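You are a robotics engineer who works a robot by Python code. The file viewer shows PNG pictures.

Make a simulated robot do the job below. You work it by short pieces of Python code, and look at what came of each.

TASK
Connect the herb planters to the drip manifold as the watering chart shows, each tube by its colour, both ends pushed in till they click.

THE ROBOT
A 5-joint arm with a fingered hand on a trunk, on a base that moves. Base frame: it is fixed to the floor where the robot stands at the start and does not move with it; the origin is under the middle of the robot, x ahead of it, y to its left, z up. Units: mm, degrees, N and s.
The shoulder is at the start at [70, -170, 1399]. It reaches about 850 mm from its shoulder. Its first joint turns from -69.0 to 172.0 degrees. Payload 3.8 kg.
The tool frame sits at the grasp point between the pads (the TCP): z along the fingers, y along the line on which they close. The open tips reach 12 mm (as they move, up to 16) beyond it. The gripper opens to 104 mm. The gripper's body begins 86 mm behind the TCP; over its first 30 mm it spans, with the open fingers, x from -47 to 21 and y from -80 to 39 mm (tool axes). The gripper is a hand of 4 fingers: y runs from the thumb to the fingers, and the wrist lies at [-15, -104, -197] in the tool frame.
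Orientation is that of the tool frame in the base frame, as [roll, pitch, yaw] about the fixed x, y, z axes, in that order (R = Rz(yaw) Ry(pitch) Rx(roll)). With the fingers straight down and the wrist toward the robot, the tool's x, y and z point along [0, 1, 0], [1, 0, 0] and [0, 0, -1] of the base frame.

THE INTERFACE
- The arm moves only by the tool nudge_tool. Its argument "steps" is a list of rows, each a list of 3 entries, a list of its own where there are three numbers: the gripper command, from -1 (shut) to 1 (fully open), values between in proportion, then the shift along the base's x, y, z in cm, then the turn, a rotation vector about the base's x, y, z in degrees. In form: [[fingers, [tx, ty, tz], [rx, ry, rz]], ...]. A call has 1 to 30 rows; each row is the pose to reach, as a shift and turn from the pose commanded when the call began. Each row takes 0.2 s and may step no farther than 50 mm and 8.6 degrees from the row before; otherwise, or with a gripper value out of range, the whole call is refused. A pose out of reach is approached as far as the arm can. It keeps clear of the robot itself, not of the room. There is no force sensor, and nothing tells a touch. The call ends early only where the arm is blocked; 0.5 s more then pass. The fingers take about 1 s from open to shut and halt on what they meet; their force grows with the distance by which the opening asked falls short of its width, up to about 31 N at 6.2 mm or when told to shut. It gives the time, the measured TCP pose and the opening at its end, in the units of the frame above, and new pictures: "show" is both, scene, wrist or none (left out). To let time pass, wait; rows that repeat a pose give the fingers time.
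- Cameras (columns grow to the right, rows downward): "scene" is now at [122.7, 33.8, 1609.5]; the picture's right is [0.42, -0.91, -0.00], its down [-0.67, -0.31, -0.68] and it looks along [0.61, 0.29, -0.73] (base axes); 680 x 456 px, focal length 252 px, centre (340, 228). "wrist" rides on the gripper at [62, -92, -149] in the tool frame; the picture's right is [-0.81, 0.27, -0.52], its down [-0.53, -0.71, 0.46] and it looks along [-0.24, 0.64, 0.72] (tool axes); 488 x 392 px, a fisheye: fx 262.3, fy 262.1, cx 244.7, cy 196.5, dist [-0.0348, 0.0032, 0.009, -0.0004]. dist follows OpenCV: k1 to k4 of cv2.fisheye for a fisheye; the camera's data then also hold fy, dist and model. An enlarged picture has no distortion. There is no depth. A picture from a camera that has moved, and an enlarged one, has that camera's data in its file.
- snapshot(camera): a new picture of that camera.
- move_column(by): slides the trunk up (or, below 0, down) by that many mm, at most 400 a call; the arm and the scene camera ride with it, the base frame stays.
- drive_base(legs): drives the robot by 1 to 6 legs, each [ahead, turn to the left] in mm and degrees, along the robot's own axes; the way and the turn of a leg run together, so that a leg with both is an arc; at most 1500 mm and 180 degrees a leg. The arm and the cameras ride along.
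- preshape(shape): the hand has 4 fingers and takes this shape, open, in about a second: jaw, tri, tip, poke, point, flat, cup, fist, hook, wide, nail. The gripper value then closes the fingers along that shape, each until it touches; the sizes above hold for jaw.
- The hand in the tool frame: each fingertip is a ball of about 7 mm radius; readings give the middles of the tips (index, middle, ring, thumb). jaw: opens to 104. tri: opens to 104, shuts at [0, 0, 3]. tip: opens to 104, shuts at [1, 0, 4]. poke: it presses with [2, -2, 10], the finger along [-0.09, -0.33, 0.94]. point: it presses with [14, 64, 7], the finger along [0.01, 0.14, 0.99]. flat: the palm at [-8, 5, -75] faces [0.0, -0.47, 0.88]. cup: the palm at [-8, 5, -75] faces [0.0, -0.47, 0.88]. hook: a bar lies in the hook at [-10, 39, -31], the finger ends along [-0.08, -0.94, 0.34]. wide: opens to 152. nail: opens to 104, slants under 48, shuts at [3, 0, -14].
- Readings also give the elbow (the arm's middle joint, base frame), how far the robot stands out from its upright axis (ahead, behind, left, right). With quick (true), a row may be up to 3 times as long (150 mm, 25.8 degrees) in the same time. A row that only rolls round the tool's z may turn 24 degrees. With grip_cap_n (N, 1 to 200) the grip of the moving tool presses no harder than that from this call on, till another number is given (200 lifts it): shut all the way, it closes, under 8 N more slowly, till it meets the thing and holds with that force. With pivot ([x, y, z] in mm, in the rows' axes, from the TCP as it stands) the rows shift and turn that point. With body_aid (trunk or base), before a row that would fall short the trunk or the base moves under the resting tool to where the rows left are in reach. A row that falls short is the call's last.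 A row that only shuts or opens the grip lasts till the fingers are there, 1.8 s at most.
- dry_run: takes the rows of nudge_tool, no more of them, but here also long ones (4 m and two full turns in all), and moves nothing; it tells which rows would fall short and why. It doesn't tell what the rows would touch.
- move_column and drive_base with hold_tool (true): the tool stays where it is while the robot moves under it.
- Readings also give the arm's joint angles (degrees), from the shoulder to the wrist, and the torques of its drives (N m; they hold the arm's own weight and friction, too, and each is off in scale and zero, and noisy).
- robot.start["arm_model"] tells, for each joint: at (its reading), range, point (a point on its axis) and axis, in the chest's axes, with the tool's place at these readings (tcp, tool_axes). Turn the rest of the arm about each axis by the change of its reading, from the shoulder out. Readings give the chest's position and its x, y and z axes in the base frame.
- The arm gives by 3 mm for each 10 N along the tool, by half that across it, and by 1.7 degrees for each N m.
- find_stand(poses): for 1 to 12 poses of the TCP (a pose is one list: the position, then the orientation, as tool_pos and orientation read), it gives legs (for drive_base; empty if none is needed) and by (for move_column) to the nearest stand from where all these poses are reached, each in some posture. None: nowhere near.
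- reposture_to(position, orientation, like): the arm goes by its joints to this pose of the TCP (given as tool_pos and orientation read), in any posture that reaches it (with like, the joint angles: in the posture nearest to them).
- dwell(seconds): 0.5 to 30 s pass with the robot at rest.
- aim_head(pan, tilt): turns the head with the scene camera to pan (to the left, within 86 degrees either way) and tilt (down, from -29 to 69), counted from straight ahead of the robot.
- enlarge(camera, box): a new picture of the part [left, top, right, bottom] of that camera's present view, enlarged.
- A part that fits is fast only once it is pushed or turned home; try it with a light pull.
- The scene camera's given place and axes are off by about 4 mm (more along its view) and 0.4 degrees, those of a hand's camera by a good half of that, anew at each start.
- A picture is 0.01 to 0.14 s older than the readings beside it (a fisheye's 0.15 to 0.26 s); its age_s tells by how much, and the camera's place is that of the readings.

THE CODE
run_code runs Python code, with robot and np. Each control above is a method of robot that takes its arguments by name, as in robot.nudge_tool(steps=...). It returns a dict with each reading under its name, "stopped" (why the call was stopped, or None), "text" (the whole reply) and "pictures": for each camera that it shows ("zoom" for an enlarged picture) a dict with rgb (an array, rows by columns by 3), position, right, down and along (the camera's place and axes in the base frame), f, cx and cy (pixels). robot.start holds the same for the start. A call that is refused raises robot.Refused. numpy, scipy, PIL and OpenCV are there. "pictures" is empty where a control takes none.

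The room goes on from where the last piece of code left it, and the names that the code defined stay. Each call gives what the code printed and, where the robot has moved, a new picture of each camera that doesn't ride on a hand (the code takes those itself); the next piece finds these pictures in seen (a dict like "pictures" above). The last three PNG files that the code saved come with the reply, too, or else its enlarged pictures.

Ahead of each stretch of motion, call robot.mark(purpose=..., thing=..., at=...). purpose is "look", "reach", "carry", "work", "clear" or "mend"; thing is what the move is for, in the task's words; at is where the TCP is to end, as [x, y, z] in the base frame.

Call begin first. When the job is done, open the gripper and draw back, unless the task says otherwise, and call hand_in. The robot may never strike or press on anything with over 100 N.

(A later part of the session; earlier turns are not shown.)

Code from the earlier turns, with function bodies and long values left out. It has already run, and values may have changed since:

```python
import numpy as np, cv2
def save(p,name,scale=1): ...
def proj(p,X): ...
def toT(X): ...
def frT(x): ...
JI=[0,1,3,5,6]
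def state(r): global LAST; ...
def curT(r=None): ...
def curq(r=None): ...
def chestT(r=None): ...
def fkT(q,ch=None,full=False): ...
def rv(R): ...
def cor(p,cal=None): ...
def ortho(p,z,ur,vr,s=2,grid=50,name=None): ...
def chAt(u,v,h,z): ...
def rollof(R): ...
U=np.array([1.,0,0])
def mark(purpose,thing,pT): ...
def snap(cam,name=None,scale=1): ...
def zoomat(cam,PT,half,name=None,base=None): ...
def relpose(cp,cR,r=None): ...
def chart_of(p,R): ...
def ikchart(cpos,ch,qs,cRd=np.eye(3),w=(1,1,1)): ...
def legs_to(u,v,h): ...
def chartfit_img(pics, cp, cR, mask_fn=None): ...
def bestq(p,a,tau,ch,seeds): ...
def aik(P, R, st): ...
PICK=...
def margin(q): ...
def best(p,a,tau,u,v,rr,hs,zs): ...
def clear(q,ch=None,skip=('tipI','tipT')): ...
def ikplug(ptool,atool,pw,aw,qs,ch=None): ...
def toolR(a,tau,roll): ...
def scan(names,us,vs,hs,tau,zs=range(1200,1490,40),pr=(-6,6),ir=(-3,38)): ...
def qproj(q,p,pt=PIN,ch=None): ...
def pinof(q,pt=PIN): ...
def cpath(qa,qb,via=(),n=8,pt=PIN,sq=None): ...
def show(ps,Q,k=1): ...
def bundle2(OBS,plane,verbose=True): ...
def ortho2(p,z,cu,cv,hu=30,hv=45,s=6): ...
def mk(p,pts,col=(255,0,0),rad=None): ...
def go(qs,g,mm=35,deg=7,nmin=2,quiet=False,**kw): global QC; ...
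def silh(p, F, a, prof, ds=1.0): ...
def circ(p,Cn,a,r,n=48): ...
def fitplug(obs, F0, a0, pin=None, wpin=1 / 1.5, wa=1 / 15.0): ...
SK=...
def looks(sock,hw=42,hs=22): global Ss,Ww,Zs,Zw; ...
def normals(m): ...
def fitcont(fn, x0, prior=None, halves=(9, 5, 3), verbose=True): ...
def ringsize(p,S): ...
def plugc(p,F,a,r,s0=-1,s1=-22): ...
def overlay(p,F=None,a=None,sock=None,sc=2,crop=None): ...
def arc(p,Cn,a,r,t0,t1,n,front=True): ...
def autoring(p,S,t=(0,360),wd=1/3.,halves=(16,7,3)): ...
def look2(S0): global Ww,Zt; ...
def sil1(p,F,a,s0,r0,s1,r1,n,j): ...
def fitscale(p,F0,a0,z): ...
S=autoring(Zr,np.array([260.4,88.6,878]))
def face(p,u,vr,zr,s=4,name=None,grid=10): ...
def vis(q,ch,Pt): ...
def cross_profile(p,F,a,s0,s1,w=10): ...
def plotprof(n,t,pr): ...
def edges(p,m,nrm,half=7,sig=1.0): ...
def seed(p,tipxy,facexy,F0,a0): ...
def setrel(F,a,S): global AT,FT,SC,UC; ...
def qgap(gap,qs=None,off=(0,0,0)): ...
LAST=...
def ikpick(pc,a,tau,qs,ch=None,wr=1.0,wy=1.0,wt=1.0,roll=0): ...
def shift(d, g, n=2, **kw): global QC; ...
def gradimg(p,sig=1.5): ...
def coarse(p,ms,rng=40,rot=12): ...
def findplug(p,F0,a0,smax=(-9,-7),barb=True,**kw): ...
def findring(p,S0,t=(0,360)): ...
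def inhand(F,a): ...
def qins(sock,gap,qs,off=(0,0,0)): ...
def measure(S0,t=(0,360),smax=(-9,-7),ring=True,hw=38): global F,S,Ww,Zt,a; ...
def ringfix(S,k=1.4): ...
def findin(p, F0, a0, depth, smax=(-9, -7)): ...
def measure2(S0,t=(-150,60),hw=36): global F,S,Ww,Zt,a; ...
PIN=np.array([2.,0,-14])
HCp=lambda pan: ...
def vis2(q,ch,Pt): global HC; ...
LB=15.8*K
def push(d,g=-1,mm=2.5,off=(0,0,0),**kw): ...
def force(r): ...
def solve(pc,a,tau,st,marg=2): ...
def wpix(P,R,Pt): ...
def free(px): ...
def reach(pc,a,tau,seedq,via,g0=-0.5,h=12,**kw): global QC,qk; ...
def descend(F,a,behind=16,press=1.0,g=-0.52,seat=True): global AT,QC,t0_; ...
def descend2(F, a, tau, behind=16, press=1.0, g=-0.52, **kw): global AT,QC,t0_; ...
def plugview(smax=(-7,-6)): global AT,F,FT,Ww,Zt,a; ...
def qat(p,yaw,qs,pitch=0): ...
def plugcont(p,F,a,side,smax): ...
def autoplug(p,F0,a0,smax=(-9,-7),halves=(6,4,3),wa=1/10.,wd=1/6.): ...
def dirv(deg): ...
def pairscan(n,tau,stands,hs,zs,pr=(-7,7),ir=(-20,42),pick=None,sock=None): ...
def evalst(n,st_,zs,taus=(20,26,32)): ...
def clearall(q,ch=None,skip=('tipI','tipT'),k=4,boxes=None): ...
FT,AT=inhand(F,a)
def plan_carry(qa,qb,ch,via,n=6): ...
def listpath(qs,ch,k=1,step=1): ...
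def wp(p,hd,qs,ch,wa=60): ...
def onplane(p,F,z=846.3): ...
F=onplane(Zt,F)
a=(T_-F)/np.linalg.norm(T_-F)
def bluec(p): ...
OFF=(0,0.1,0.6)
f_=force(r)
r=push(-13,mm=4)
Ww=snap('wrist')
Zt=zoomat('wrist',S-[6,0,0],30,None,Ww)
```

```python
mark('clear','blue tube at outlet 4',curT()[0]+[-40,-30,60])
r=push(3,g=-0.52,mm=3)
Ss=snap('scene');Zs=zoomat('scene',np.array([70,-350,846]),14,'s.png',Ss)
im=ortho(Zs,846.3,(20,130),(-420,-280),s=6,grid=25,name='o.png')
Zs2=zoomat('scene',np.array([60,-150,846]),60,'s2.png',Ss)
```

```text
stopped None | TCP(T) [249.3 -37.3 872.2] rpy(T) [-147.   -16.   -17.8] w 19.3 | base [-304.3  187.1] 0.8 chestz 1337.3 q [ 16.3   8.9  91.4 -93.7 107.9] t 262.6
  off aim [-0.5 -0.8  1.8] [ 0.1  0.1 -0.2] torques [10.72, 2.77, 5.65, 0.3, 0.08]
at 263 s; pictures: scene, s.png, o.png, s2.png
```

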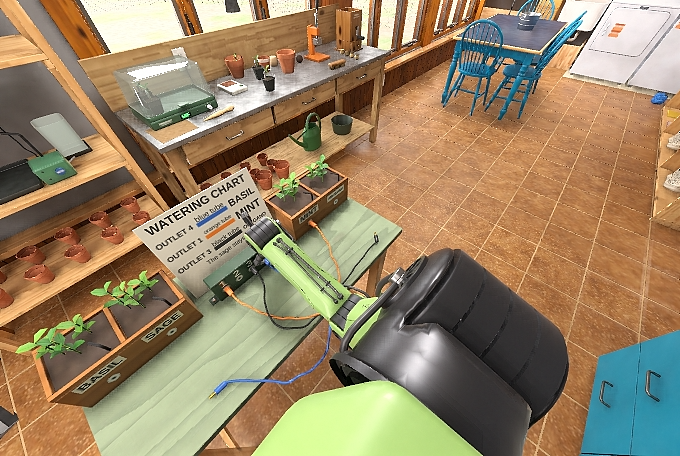

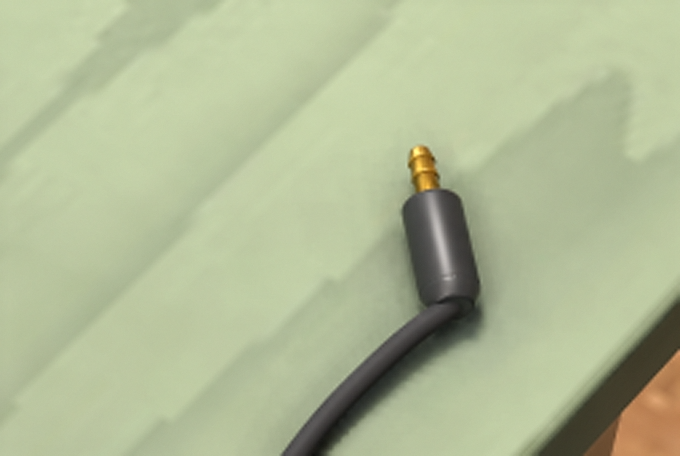

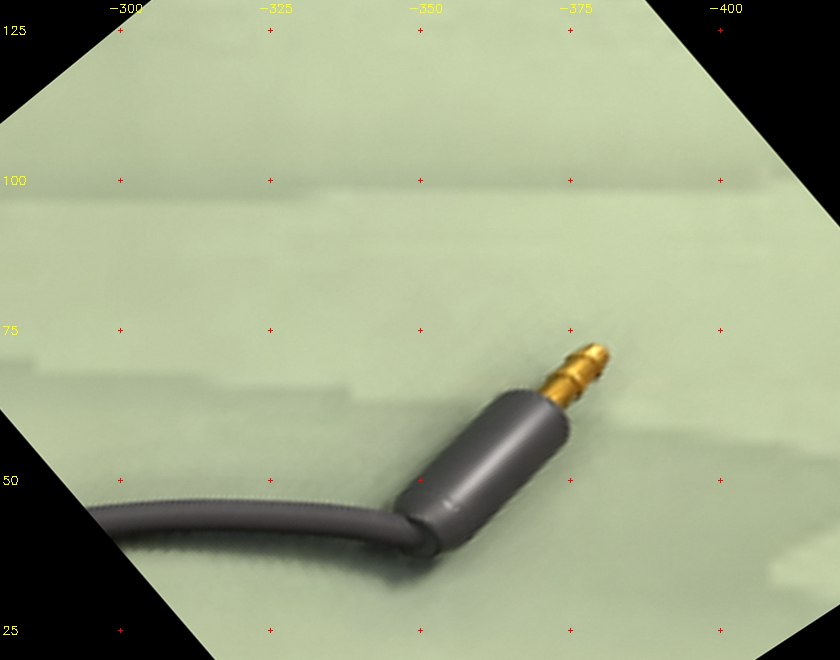

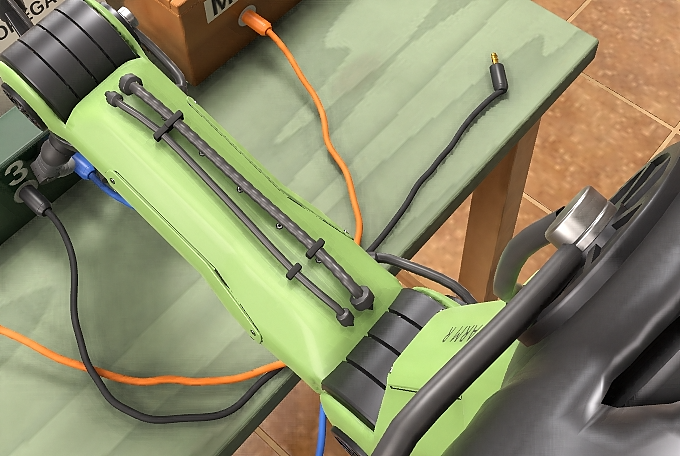

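```python
F=np.array([59.5,-369,846.3]);a=dirv(-45);PICK['kR']=(F-16*a,a)
SEEDR2=np.array([0,40,80,-90,140.])
c_,C_=chestT()
for h_ in (0.8,5):
  for z_ in (1337,1300,1380):
    for tau_ in (22,28):
        ch_=chAt(c_[0],c_[1],h_,z_)
        q_,e1,e2=ikpick(PICK['kR'][0],a,tau_,SEEDR2,ch=ch_,wr=2);at_=fkT(q_,ch_)[1].T@a
        qi_,e=ikplug(PIN+31*at_,at_,SK['oreg']+[16,0,0],U,np.array([20,38,58,-58,94.]),ch=ch_)
        print(h_,z_,tau_,q_,e2,'| ins',qi_,e,'roll %.0f'%rollof(fkT(qi_,ch_)[1]),clearall(qi_,ch_,k=2))
```

```text
0.8 1337 22 [ -3.2  39.   84.5 -95.1 140.2] [ 0.6  0.1 -1.1] | ins [ 21.6  36.3  58.2 -59.4  90.4] 0.0 roll 1 [(5.6, 'idx', 'plR'), (5.7, 'th', 'plR')]
0.8 1337 28 [ -5.2  39.5  86.2 -92.8 143. ] [ 1.9  0.7 -4.5] | ins [ 19.6  36.7  59.9 -56.9  92.6] 0.0 roll 0 [(5.7, 'idx', 'plR'), (6.2, 'th', 'plR')]
0.8 1300 22 [  -5.    41.8   91.8 -100.6  142.6] [-0.9 -0.3  2. ] | ins [ 18.   38.9  68.  -63.6  94. ] 0.0 roll -1 [(5.8, 'th', 'plR'), (6.2, 'idx', 'plR')]
0.8 1300 28 [ -7.1  42.5  93.4 -98.2 145.7] [ 0.5  0.2 -1.3] | ins [ 16.   39.4  69.3 -60.8  96.5] 0.0 roll -2 [(6.2, 'idx', 'plR'), (6.3, 'th', 'plR')]
0.8 1380 22 [ -0.1  35.9  74.5 -88.2 137.3] [ 2.3  0.4 -4.5] | ins [ 28.3  33.6  42.2 -52.2  85.5] 0.0 roll 4 [(4.8, 'cam', 'plantsR'), (5.2, 'idx', 'plR')]
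0.8 1380 28 [ -2.2  36.3  76.5 -86.1 139.8] [ 3.6  1.1 -8. ] | ins [ 25.8  33.9  44.9 -50.3  87.7] 0.0 roll 3 [(5.2, 'idx', 'plR'), (6.0, 'th', 'plR')]
5 1337 22 [-10.3  42.3  86.6 -93.4 149.8] [-1.5  0.2  4.1] | ins [ 11.8  41.6  63.6 -55.  102.1] 0.0 roll -2 [(6.2, 'idx', 'plR'), (6.2, 'th', 'plR')]
5 1337 28 [-11.7  42.7  87.6 -91.7 152.6] [-0.1 -0.   0.2] | ins [ 10.6  41.9  64.2 -53.2 104.3] 0.0 roll -2 [(6.3, 'th', 'plR'), (6.5, 'idx', 'plR')]
5 1300 22 [-13.1  45.7  94.  -98.3 153.4] [-2.9  0.2  8. ] | ins [  7.4  45.1  72.6 -57.9 107.3] 0.0 roll -4 [(6.5, 'th', 'plR'), (6.7, 'idx', 'plR')]
5 1300 28 [-14.6  46.2  95.  -96.6 156.3] [-1.3 -0.1  4.1] | ins [  6.2  45.5  73.  -56.  109.7] 0.0 roll -4 [(6.6, 'th', 'plR'), (6.9, 'idx', 'plR')]
5 1380 22 [ -6.3  38.7  76.5 -87.2 145.8] [ 0.  -0.  -0.1] | ins [ 18.4  38.   49.7 -50.   96.1] 0.0 roll 1 [(5.7, 'th', 'plR'), (5.8, 'idx', 'plR')]
5 1380 28 [ -7.8  39.   77.8 -85.5 148.5] [ 1.4  0.  -4. ] | ins [ 17.   38.2  50.8 -48.3  98.2] 0.0 roll 1 [(5.9, 'th', 'plR'), (6.0, 'idx', 'plR')]
at 263 s; pictures: none, as the robot has not moved
```

```python
TAU=28;pc=PICK['kR'][0]
qp,e1,e2=ikpick(pc+[0,0,16],a,TAU,SEEDR2,wr=2);qa,_,_=ikpick(pc+[8,10,48],a,TAU,qp,wr=2)
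QC=curq();p0=pinof(QC);AT=toolR(U,24,0).T@U
qu1=qproj(QC,p0+[-10,-6,24]);qu2=wp([200,-120,945],-8,qu1,chestT());qu3=wp([120,-260,940],-28,(qu2+qa)/2,chestT())
listpath([QC,qu1,qu2,qu3,qa,qp],chestT(),k=2)
mark('reach','black tube, free end',fkT(qp)[0]-[0,0,15])
r=go([qu1,qu2,qu3,qa,qp],-0.52)
robot.dwell(seconds=0.5)
plugview()
save(Ww,'w.png',2)
```

```text
[245.8 -42.8 884.2] hd -5 pitch -4 roll 32 [ 16.3   8.9  91.4 -93.7 107.9] [(2.8, 'th', 'man'), (10.0, 'idx', 'man')]
[235.9 -48.8 908.2] hd -5 pitch -4 roll 30 [ 15.2  10.1  97.5 -98.1 107.5] [(14.6, 'th', 'man'), (19.7, 'idx', 'man')]
[ 200. -120.  945.] hd -8 pitch -0 roll 22 [   9.5   19.9  109.  -101.9  110.5] [(58.3, 'idx', 'plR'), (61.4, 'th', 'man')]
[ 120. -260.  940.] hd -28 pitch 0 roll 7 [  -0.1   36.7  108.  -105.6  129.2] [(92.0, 'idx', 'table'), (98.5, 'th', 'table')]
[  56.2 -347.7  894.3] hd -45 pitch 2 roll 1 [  -5.8   42.1   95.3 -101.1  144.7] [(49.1, 'th', 'table'), (49.7, 'idx', 'table')]
[  48.2 -357.7  862.3] hd -45 pitch 1 roll 1 [ -6.3  40.9  89.4 -95.1 144.4] [(17.5, 'idx', 'table'), (17.5, 'th', 'table')]
18 rows; least clearance (8.5, 'th', 'man') at row 0 [244.  -38.2 886.4]
stopped None | TCP(T) [  50.1 -362.4  846.3] rpy(T) [-178.6  -24.8  -45.1] w 25.3 | base [-304.2  187.1] 0.8 chestz 1337.2 q [ -6.3  40.8  89.2 -94.8 144.4] t 266.7
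  off aim [-1.3 -2.  -2.5] [0.1 0.1 0.1] torques [6.17, 12.13, 3.29, -0.05, 0.05]
  hypotheses [(0.296, 0.6), (0.296, 0.6), (0.296, 0.5), (0.256, 9.5), (0.248, -7.2)]
plug face [  60.2 -371.6  846.2] axis [0.705, -0.709, -0.01]
in tool [12.4 -0.5  5.8] [0.904, 0.012, 0.428] axis off pinch [-6.3 -0.2 13.3] pinch behind face 18.1
at 267 s; pictures: scene, a.png, w.png
```

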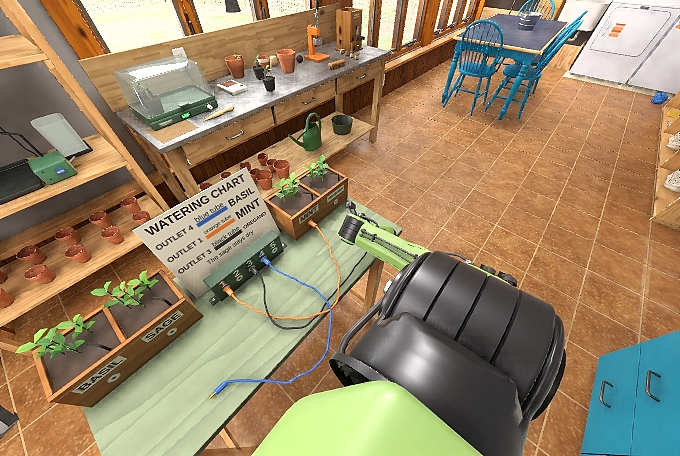

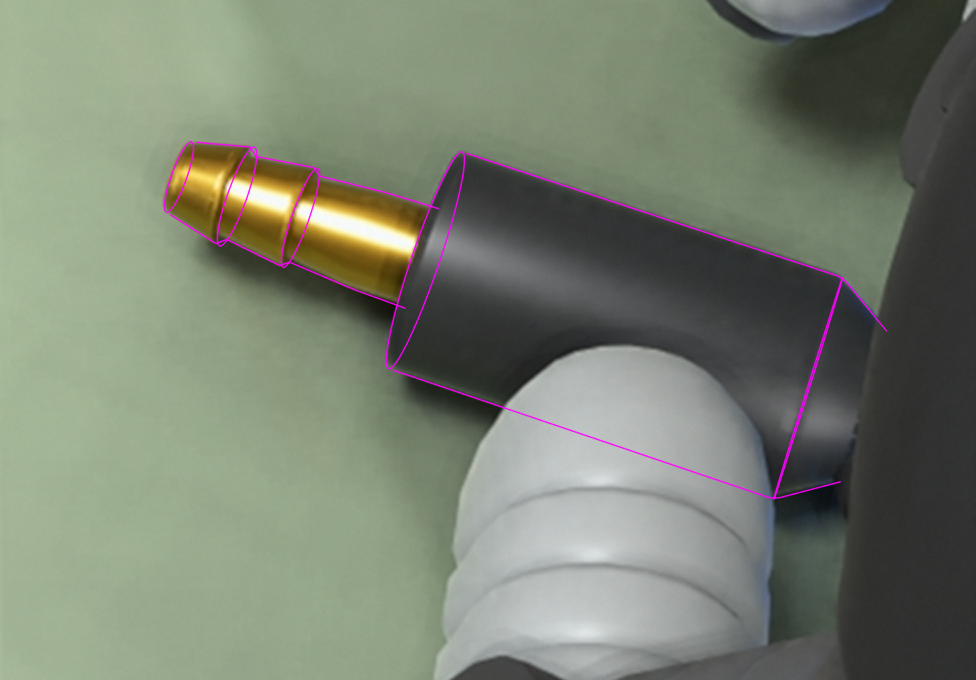

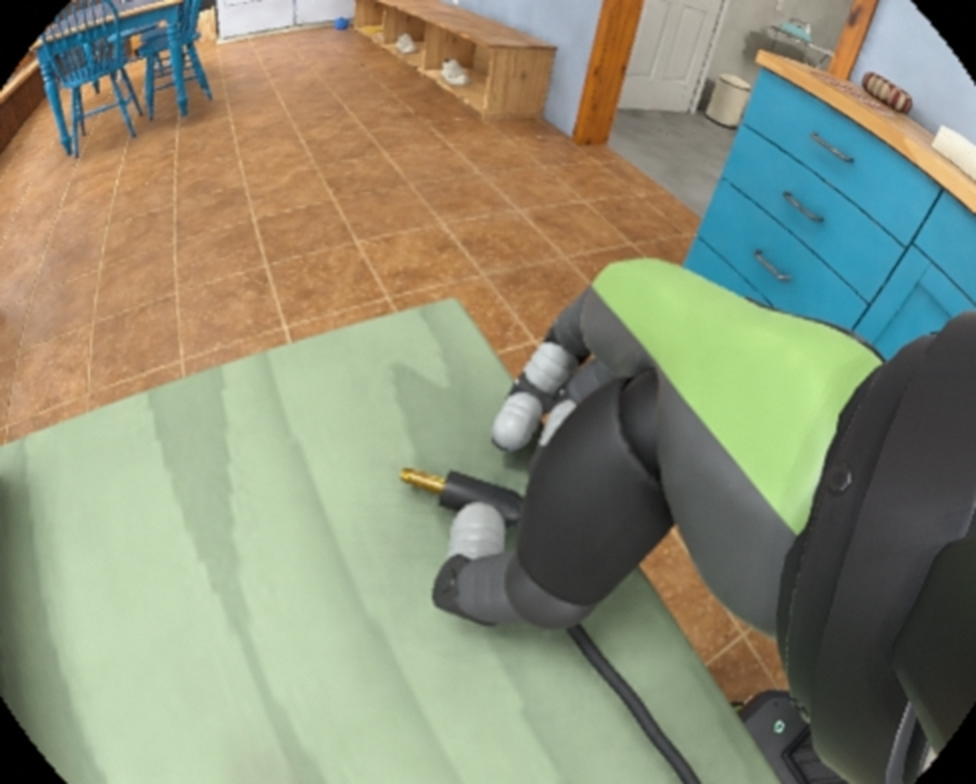

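```python
r=descend2(F,a,TAU,behind=17,wr=2);force(r)
r=robot.nudge_tool(steps=[[-1,[0,0,0],[0,0,0]]],grip_cap_n=5);state(r)
robot.dwell(seconds=0.5)
plugview()
QC=curq();p0=pinof(QC);qd=qproj(QC,p0+[0,0,-2.5]);ql=qproj(QC,p0+[2,-1,20])
qs_=[ql]
for p_,hd in (([85,-372,884],-32),([150,-382,885],-12)): qs_.append(wp(p_,hd,qs_[-1],chestT()))
qi=qins(SK['oreg']+[0,0,1],14,qs_[-1]);qs_.append(qi);listpath(qs_,chestT(),k=2)
```

```text
move [  1.2   0.3 -12.9]
residual [ 1.9  0.7 -4.3] roll 1.8916305472448214
stopped None | TCP(T) [  51.4 -361.   834.3] rpy(T) [-178.2  -23.5  -45.3] w 25.4 | base [-304.2  187.1] 0.8 chestz 1337.3 q [ -5.1  39.7  86.5 -93.5 143.1] t 268.3
  off aim [-1.1 -1.   0.1] [-0.1  0.3  0.1] torques [5.65, 11.14, 3.35, 0.08, 0.03]
  push force (N) [ 0.5  0.6 -1.4] dtorque [-0.5 -1.   0.1  0.1 -0. ]
stopped None | TCP(T) [  51.2 -361.1  833.8] rpy(T) [-178.2  -23.5  -45.3] w 8.8 | base [-304.2  187.1] 0.8 chestz 1337.2 q [ -5.1  39.7  86.4 -93.4 143.1] t 269.8
  hypotheses [(0.291, -0.5), (0.29, -0.6), (0.29, -0.6), (0.253, 7.7), (0.245, -8.0)]
plug face [  60.6 -369.7  845.3] axis [0.719, -0.695, -0.01]
in tool [16.3 -0.9 -5.4] [0.913, -0.008, 0.409] axis off pinch [-1.2  1.9  2.8] pinch behind face 15.5
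[  51.4 -358.7  868.9] hd -44 pitch 0 roll 1 [ -5.5  41.2  89.7 -96.5 143.1] [(23.7, 'th', 'table'), (24.5, 'idx', 'table')]
[  85. -372.  884.] hd -32 pitch 0 roll -0 [ -4.1  43.4  88.9 -89.5 132.9] [(38.2, 'th', 'table'), (40.1, 'idx', 'table')]
[ 150. -382.  885.] hd -12 pitch 0 roll -1 [  1.2  43.1  81.4 -72.2 114.6] [(38.9, 'th', 'table'), (41.4, 'idx', 'table')]
[ 212.  -383.3  882. ] hd -0 pitch 0 roll -2 [ 11.2  39.6  69.4 -59.8  98.7] [(35.7, 'th', 'table'), (37.1, 'th', 'plR')]
at 270 s; pictures: scene, a.png
```

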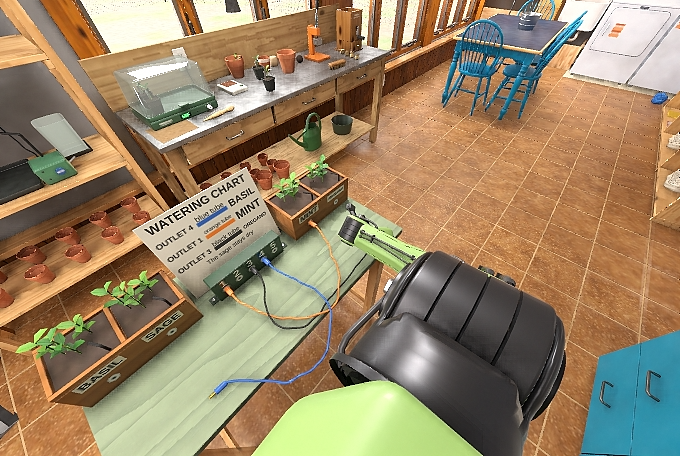

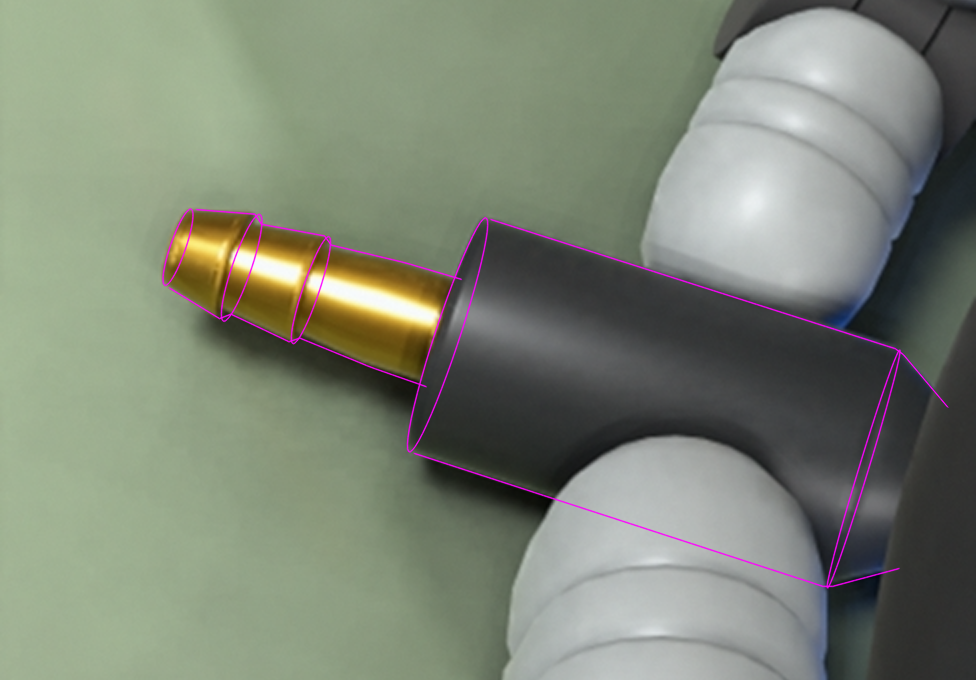

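```python
r=go([qd],-1,mm=3,quiet=True,grip_cap_n=11)
if 4<LAST['width']<11:
    mark('carry','black tube, end for the oregano planter',fkT(qi)[0])
    r=go(qs_,-1,mm=20,deg=6)
    robot.dwell(seconds=1.0)
    Ww=snap('wrist','w.png',2)
    measure(SK['oreg']+[0,0,1])
```

```text
stopped None | TCP(T) [  50.8 -361.2  833.6] rpy(T) [-178.   -23.5  -45.4] w 7.5 | base [-304.2  187.1] 0.8 chestz 1337.1 q [ -5.   39.6  86.1 -93.2 143.1] t 271.1
  off aim [-1.6 -1.2  0.8] [-0.1  0.  -0. ] torques [5.04, 9.73, 2.98, -0.01, -0.1]
12 rows; least clearance (16.7, 'th', 'table') at row 0 [  52.6 -360.3  848. ]
stopped None | TCP(T) [ 215.2 -385.4  866.6] rpy(T) [178.4 -24.    0.1] w 6.3 | base [-304.2  187.1] 0.8 chestz 1337.5 q [ 11.   39.6  69.5 -60.   98.9] t 274.5
  off aim [-0.1 -1.  -2.1] [ 0.1  0.1 -0. ] torques [8.97, 13.07, 4.11, 0.52, 0.21]
  hypotheses [(0.273, -1.8), (0.273, -1.8), (0.273, -1.8), (0.262, 3.3), (0.247, -8.5)]
plug face [ 227.4 -383.7  877. ] axis [0.999, 0.035, 0.011]
  median residual px 0.32 n 93
ring [ 258.2 -380.7  881.3]
in tool [15.5 -1.6 -4.5] [0.917, -0.044, 0.395] axis off pinch [-1.8  0.9  4.3] pinch behind face 15.3
tip to socket [14.9  2.4  4.2]
at 276 s; pictures: scene, w.png, a.png
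```

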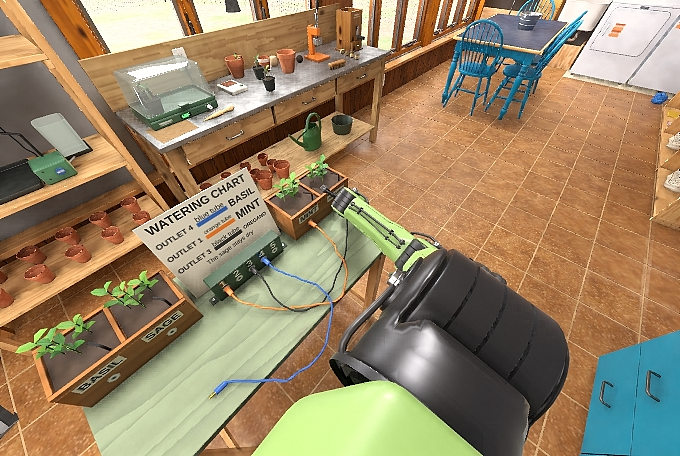

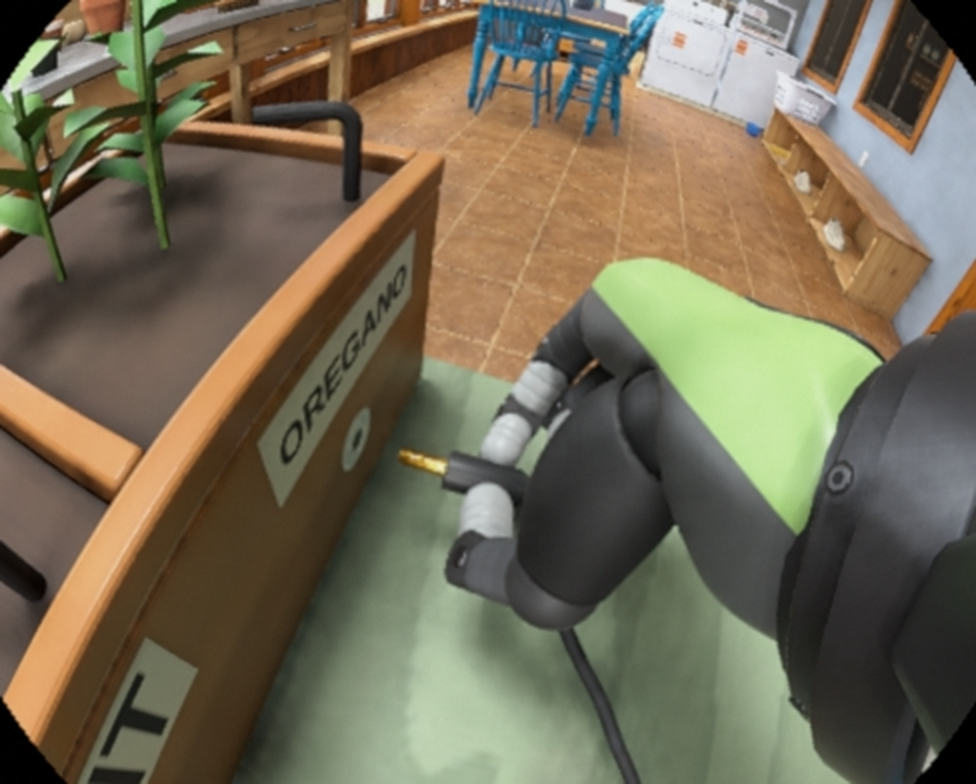

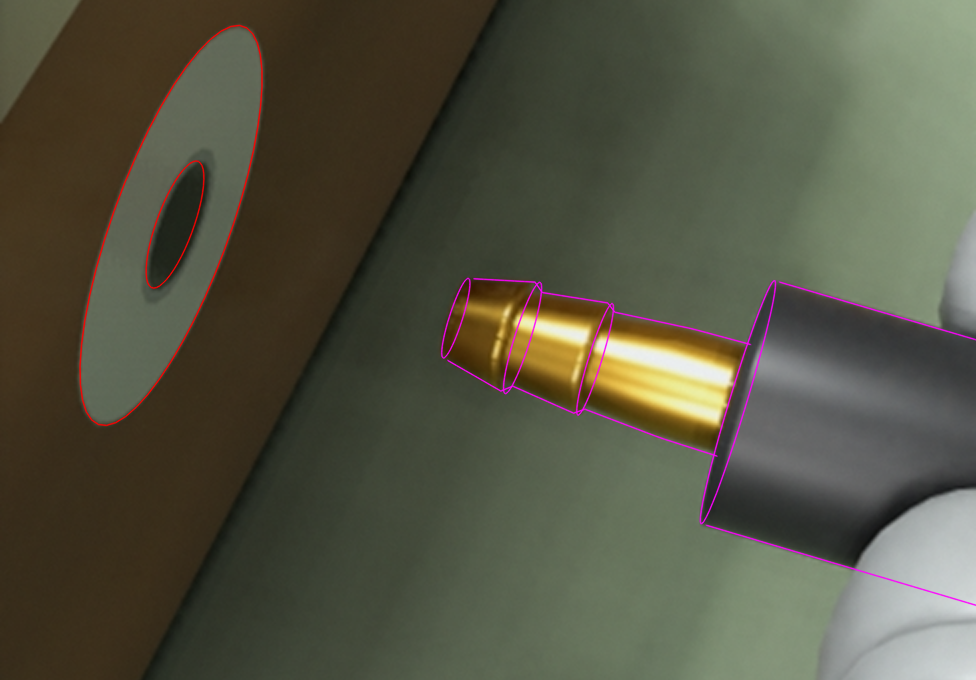

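```python
setrel(F,a,S);OFF=(0,0,0.3)
r=go([qgap(3.2,off=(0,-0.5,-0.7))],-1,mm=4,deg=3)
robot.dwell(seconds=0.5)
measure(S)
```

```text
in tool [15.5 -1.6 -4.5] [0.917, -0.044, 0.395] tip to socket [14.9  2.4  4.2]
4 rows; least clearance (25.1, 'th', 'plR') at row 3 [ 226.6 -381.6  872.4]
stopped None | TCP(T) [ 226.3 -380.   870.3] rpy(T) [-179.9  -23.7   -2.4] w 6.3 | base [-304.2  187.1] 0.8 chestz 1337.5 q [ 14.6  38.4  67.3 -62.   98.1] t 276.6
  off aim [-0.3  1.6 -2.1] [-0.  -0.3  0.1] torques [10.02, 12.29, 4.45, 0.34, 0.02]
  hypotheses [(0.223, -1.2), (0.223, -1.2), (0.207, -6.8), (0.207, -4.4), (0.204, 0.9)]
plug face [ 239.1 -382.4  880.3] axis [1.0, 0.017, 0.025]
  median residual px 0.28 n 93
ring [ 257.9 -382.2  881.3]
in tool [15.8  1.9 -4. ] [0.924, -0.057, 0.379] axis off pinch [-1.8  4.5  5. ] pinch behind face 15.6
tip to socket [ 2.9 -0.   0.6]
at 277 s; pictures: scene, a.png
```

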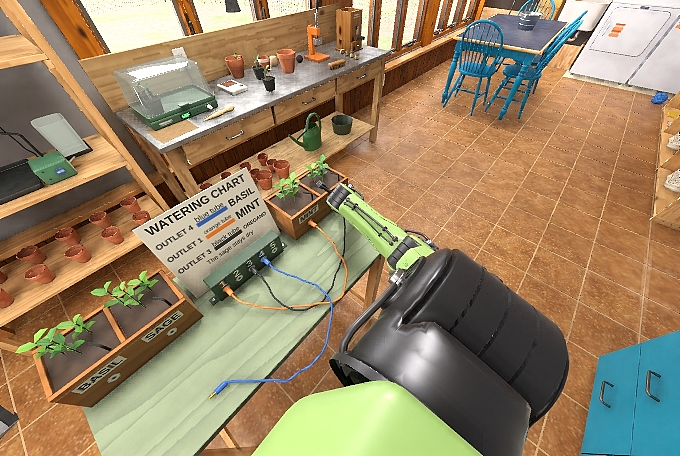

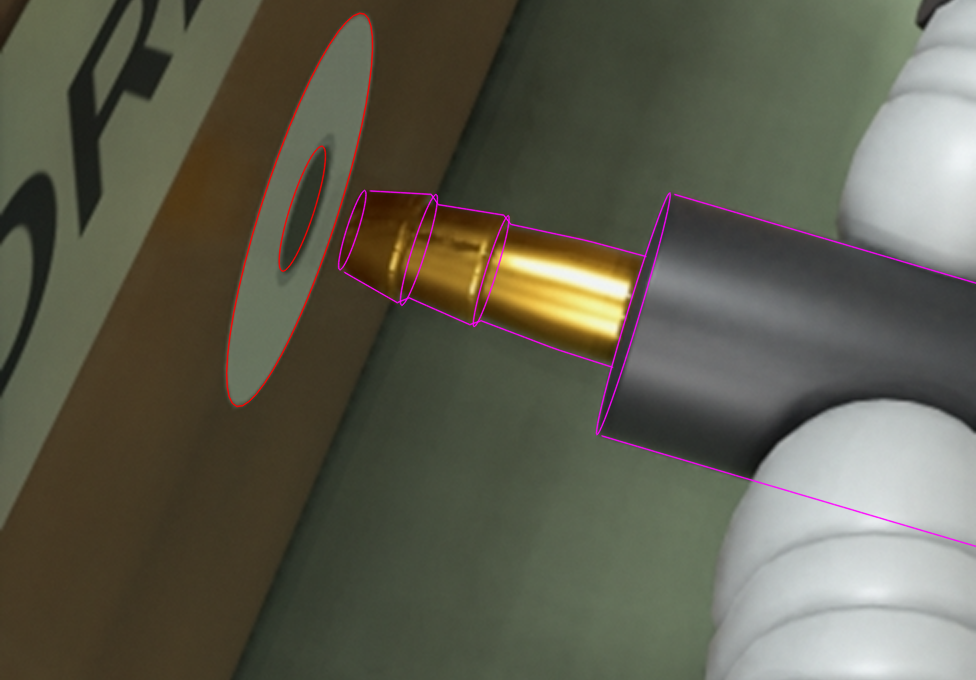

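```python
setrel(F,a,S);t0_=np.array(LAST['joint torques'])[JI]
mark('work','black tube, plug into the oregano planter',fkT(qgap(-16))[0])
r=go([qgap(1.2,off=OFF),qgap(-2.5,off=OFF)],-1,mm=2,deg=2);force(r)
robot.dwell(seconds=0.5)
measure2(S)
```

```text
in tool [15.8  1.9 -4. ] [0.924, -0.057, 0.379] tip to socket [ 2.9 -0.   0.6]
7 rows; least clearance (19.0, 'th', 'plR') at row 6 [ 231.8 -381.1  874.1]
stopped None | TCP(T) [ 229.3 -381.2  872.3] rpy(T) [-179.   -21.8   -3.9] w 6.3 | base [-304.3  187.2] 0.8 chestz 1336.1 q [ 17.3  37.7  65.  -64.1  96.3] t 278.8
  off aim [-2.5 -0.1 -1.8] [ 0.   0.2 -0.1] torques [11.96, 10.95, 5.43, 1.19, 0.11]
  push force (N) [ 4.8  0.2 -1. ] dtorque [ 1.9 -1.3  1.   0.8  0.1]
  median residual px 0.14 n 153
plug face [ 243.1 -381.8  879.5] axis [0.999, -0.045, -0.018]
  median residual px 0.25 n 93
ring [ 258.7 -380.8  880. ]
in tool [15.6 -0.3 -1.5] [0.921, -0.016, 0.389] axis off pinch [-3.1  1.8  7.4] pinch behind face 15.8
face to socket [15.5  1.   0.5] tip to socket [-0.4  1.7  0.8]
at 279 s; pictures: scene, a.png, b.png
```

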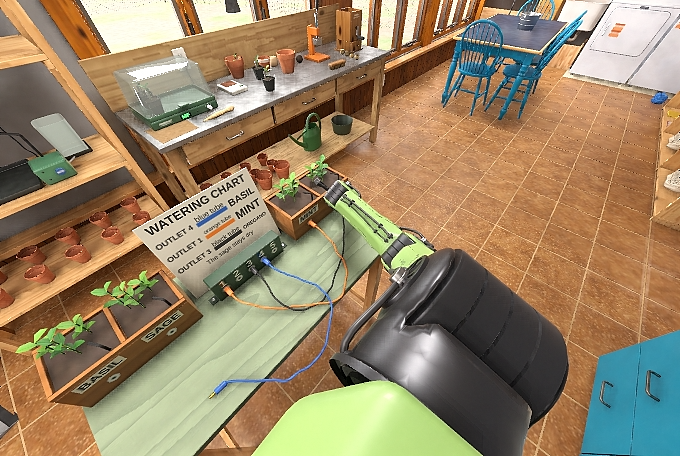

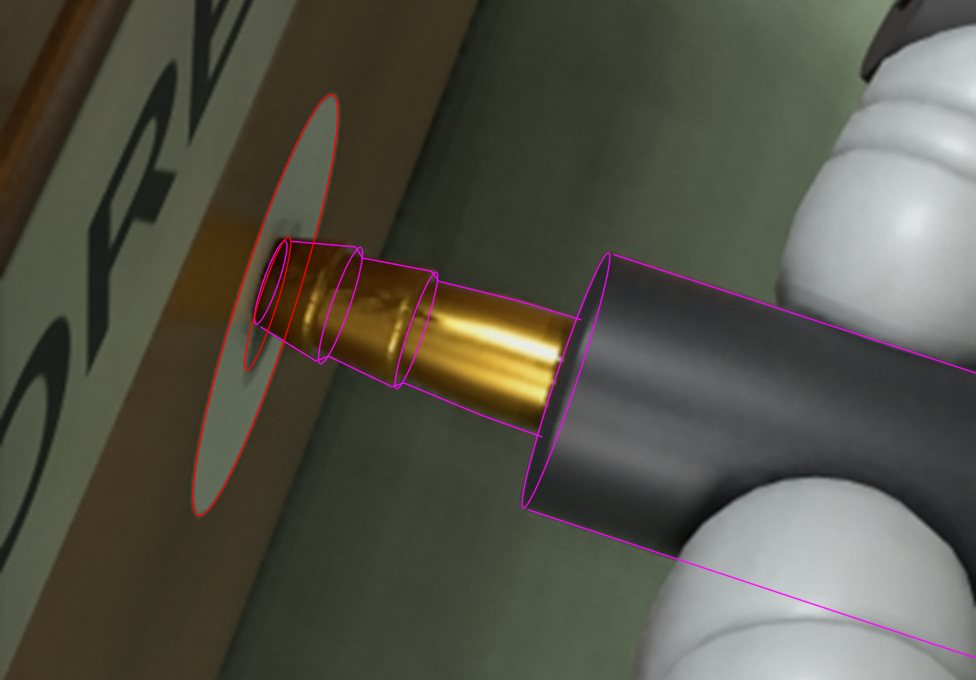

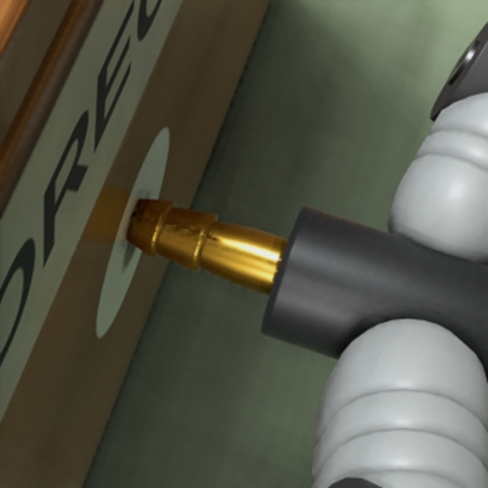

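```python
r=push(-3.8,off=(0,1.2,0.3));force(r)
robot.dwell(seconds=0.5)
measure(S)
```

```text
stopped None | TCP(T) [ 227.5 -380.6  872.4] rpy(T) [-179.3  -22.1   -3.6] w 6.3 | base [-304.2  187.1] 0.8 chestz 1335.4 q [ 16.5  37.9  66.2 -64.4  96.9] t 280.9
  off aim [ 0.9 -0.2 -0.9] [-0.  -0.1  0.1] torques [10.05, 11.86, 4.23, 0.43, 0.11]
  push force (N) [ 1.2 -1.1 -1.2] dtorque [ 0.  -0.4 -0.2  0.1  0.1]
  hypotheses [(0.206, 1.2), (0.206, 1.2), (0.187, -5.6), (0.186, -6.0), (0.171, 7.1)]
plug face [ 242.4 -382.   881.7] axis [0.999, -0.036, -0.006]
  median residual px 0.27 n 93
ring [ 258.9 -383.2  880.7]
in tool [17.4  0.4 -3. ] [0.924, -0.021, 0.382] axis off pinch [-2.3  2.7  5.6] pinch behind face 16.9
tip to socket [ 0.6 -0.6 -0.9]
at 281 s; pictures: scene, a.png
```

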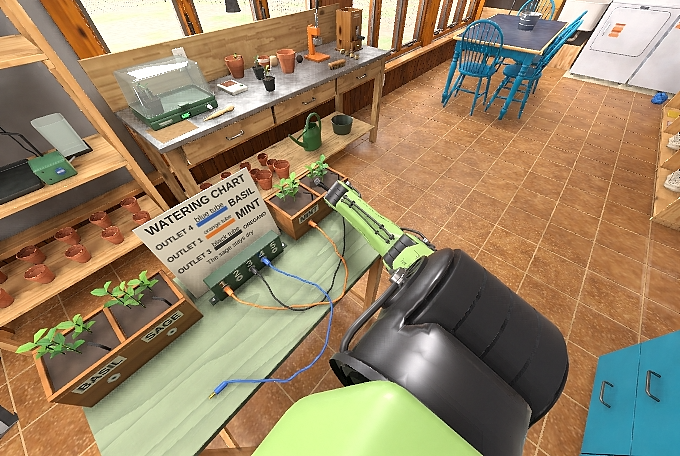

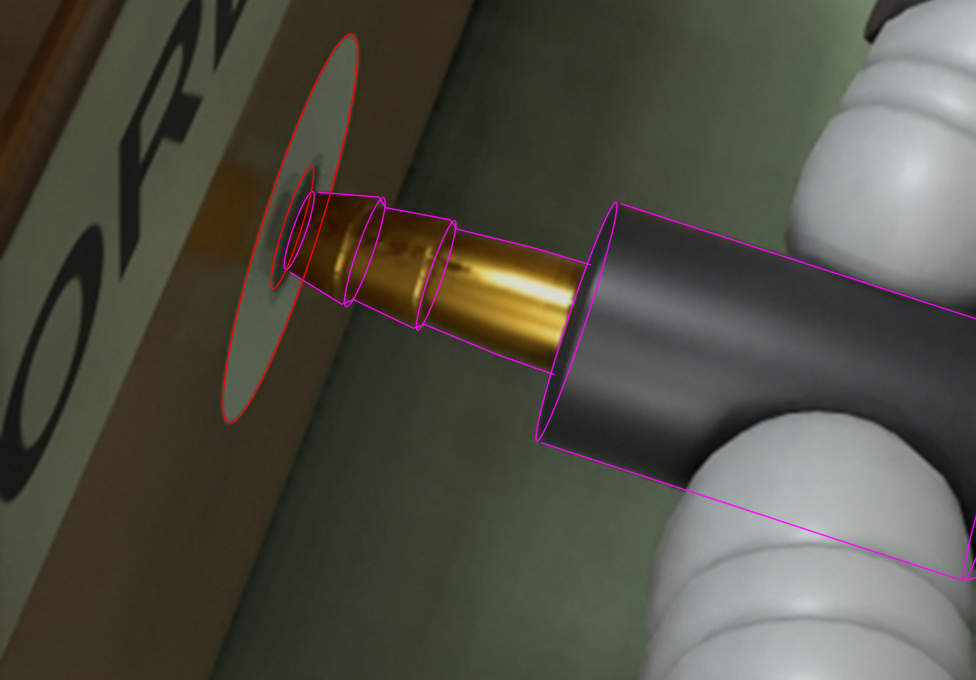

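```python
t0_=np.array(LAST['joint torques'])[JI]
r=push(4,mm=2);force(r)
robot.dwell(seconds=0.5)
FT,AT=FT,AT
measure2(S)
```

```text
stopped None | TCP(T) [ 228.2 -378.3  873.5] rpy(T) [-179.   -21.9   -3.9] w 6.3 | base [-304.3  187.2] 0.8 chestz 1335.8 q [ 17.1  37.7  65.7 -64.5  96.5] t 282.3
  off aim [-2.9  1.2  1.3] [-0.   0.1 -0.1] torques [12.67, 10.97, 5.53, 1.13, 0.13]
  push force (N) [2.7 1.7 1.4] dtorque [ 2.6 -0.9  1.3  0.7  0. ]
  median residual px 0.17 n 153
plug face [ 242.9 -380.5  880.2] axis [0.998, -0.046, -0.053]
  median residual px 0.26 n 93
ring [ 258.4 -381.7  879.9]
in tool [16.2  1.2 -0.8] [0.907, -0.014, 0.422] axis off pinch [-3.3  3.4  7.1] pinch behind face 17.0
face to socket [15.5 -1.2 -0.4] tip to socket [-0.4 -0.4  0.5]
at 283 s; pictures: scene, a.png, b.png
```

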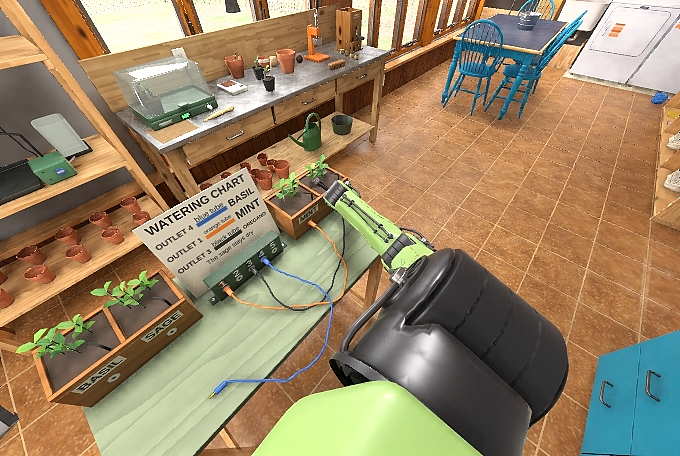

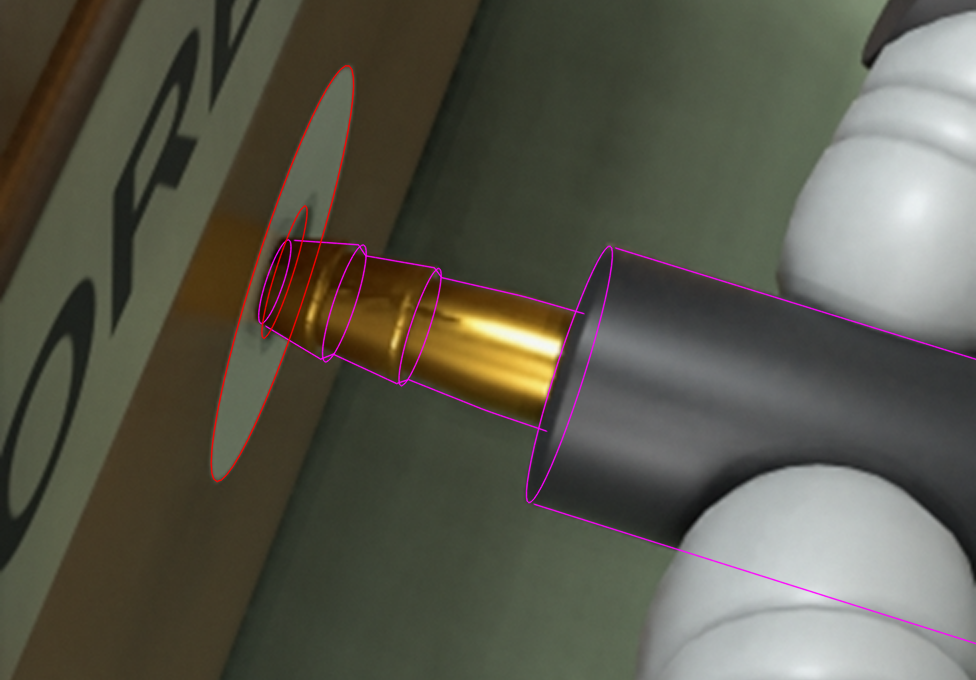

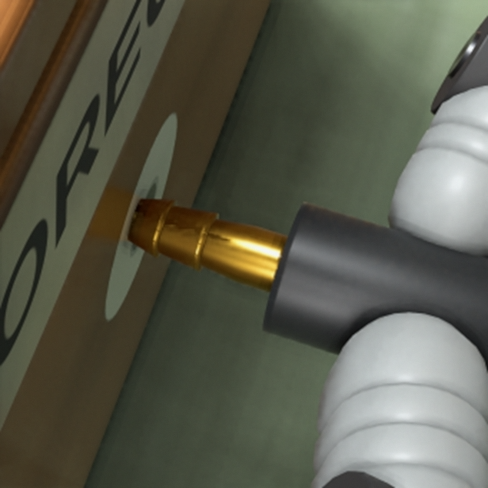

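```python
def tipcrop(Zt,S,name,sc=8,w=40):
    c=proj(cor(Zt),frT(S));x0,y0=int(c[0])-w,int(c[1])-w
    im=Zt['rgb'][y0:y0+2*w,x0:x0+3*w].astype(float);im=np.clip((im/im.max())**0.6*255,0,255).astype(np.uint8)
    im=cv2.resize(im,None,fx=sc,fy=sc,interpolation=cv2.INTER_CUBIC);im2=im.copy()
    for r_,col in ((3.5,(255,0,0)),(2.2,(0,255,255))):
        m=circ(Zt,S,U,r_);cv2.polylines(im2,[np.round(((m-[x0,y0]+.5)*sc-.5)*16).astype(np.int32)],False,col,1,cv2.LINE_AA,4)
    save(im,name+'0.png');save(im2,name+'1.png');return x0,y0
x0,y0=tipcrop(Zt,S,'t');print(x0,y0,toT(cor(Zt)['position']),S)
```

```text
101 175 [ 235.9 -293.  1031.5] [ 258.4 -381.7  879.9]
at 283 s; pictures: t0.png, t1.png
```

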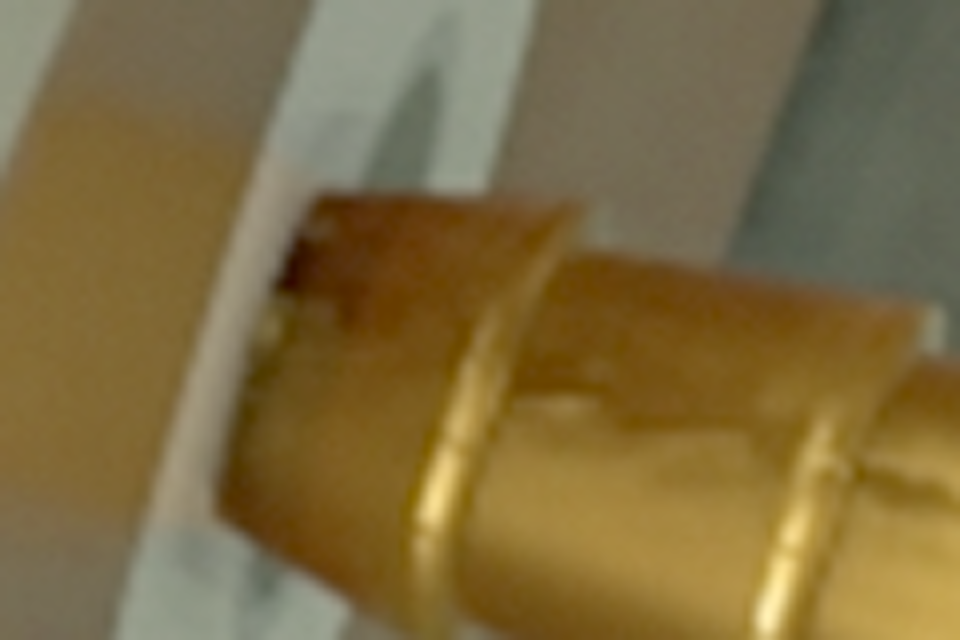

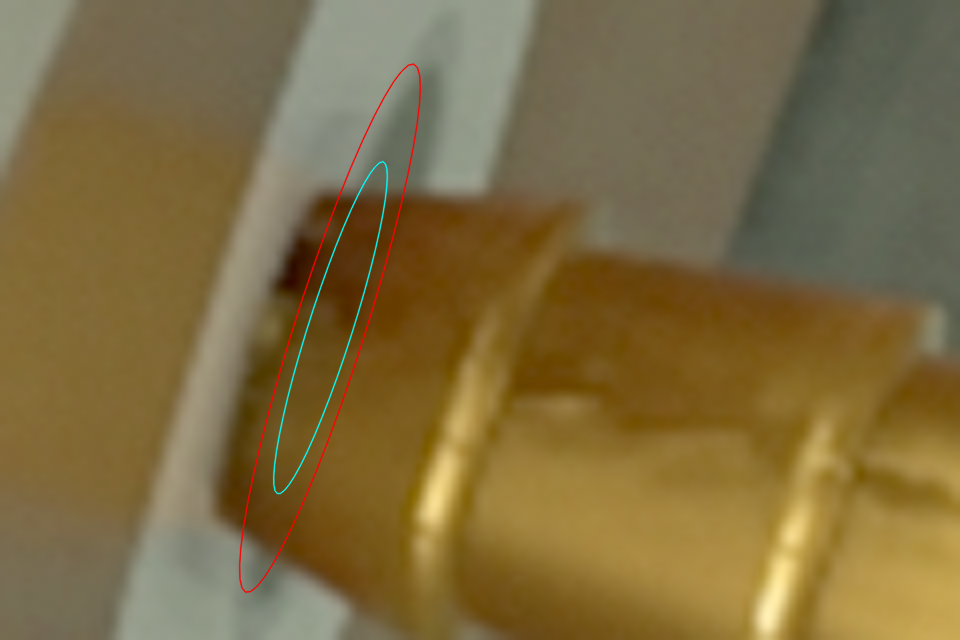

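```python
P,R=fkT(QC)
q1_,e=ikplug(FT,AT,P+R@FT+[-4.2,0,0],R@AT,QC);q2_,e=ikplug(FT,AT,P+R@FT+[-4.2,-2.2,-3.2],R@AT,QC)
r=go([q1_,q2_],-1,mm=2.5,deg=2,quiet=True);force(r)
robot.dwell(seconds=0.5)
Ww=snap('wrist');Zt=zoomat('wrist',S-[10,0,0],36,None,Ww);S1_=findring(Zt,S);save(Zt,'b.png',2)
P,R=curT();print('kinematic tip',P+R@(np.array([16.0,-0.9,-5.2])+LB*AT))
x0,y0=tipcrop(Zt,S1_,'t')
```

```text
stopped None | TCP(T) [ 226.5 -382.1  870. ] rpy(T) [-179.2  -22.    -3.9] w 6.3 | base [-304.2  187.1] 0.8 chestz 1336.6 q [ 16.5  37.9  65.5 -63.7  97. ] t 283.9
  off aim [-0.1  0.4  0.2] [ 0.   0.  -0.1] torques [10.51, 11.45, 4.29, 0.49, 0.03]
  push force (N) [ 0.2  0.9 -0.1] dtorque [ 0.5 -0.4  0.1  0.1 -0.1]
  median residual px 0.17 n 93
ring [ 259.  -381.8  881. ]
kinematic tip [ 255.4 -382.2  880.8]
at 284 s; pictures: scene, b.png, t0.png, t1.png
```

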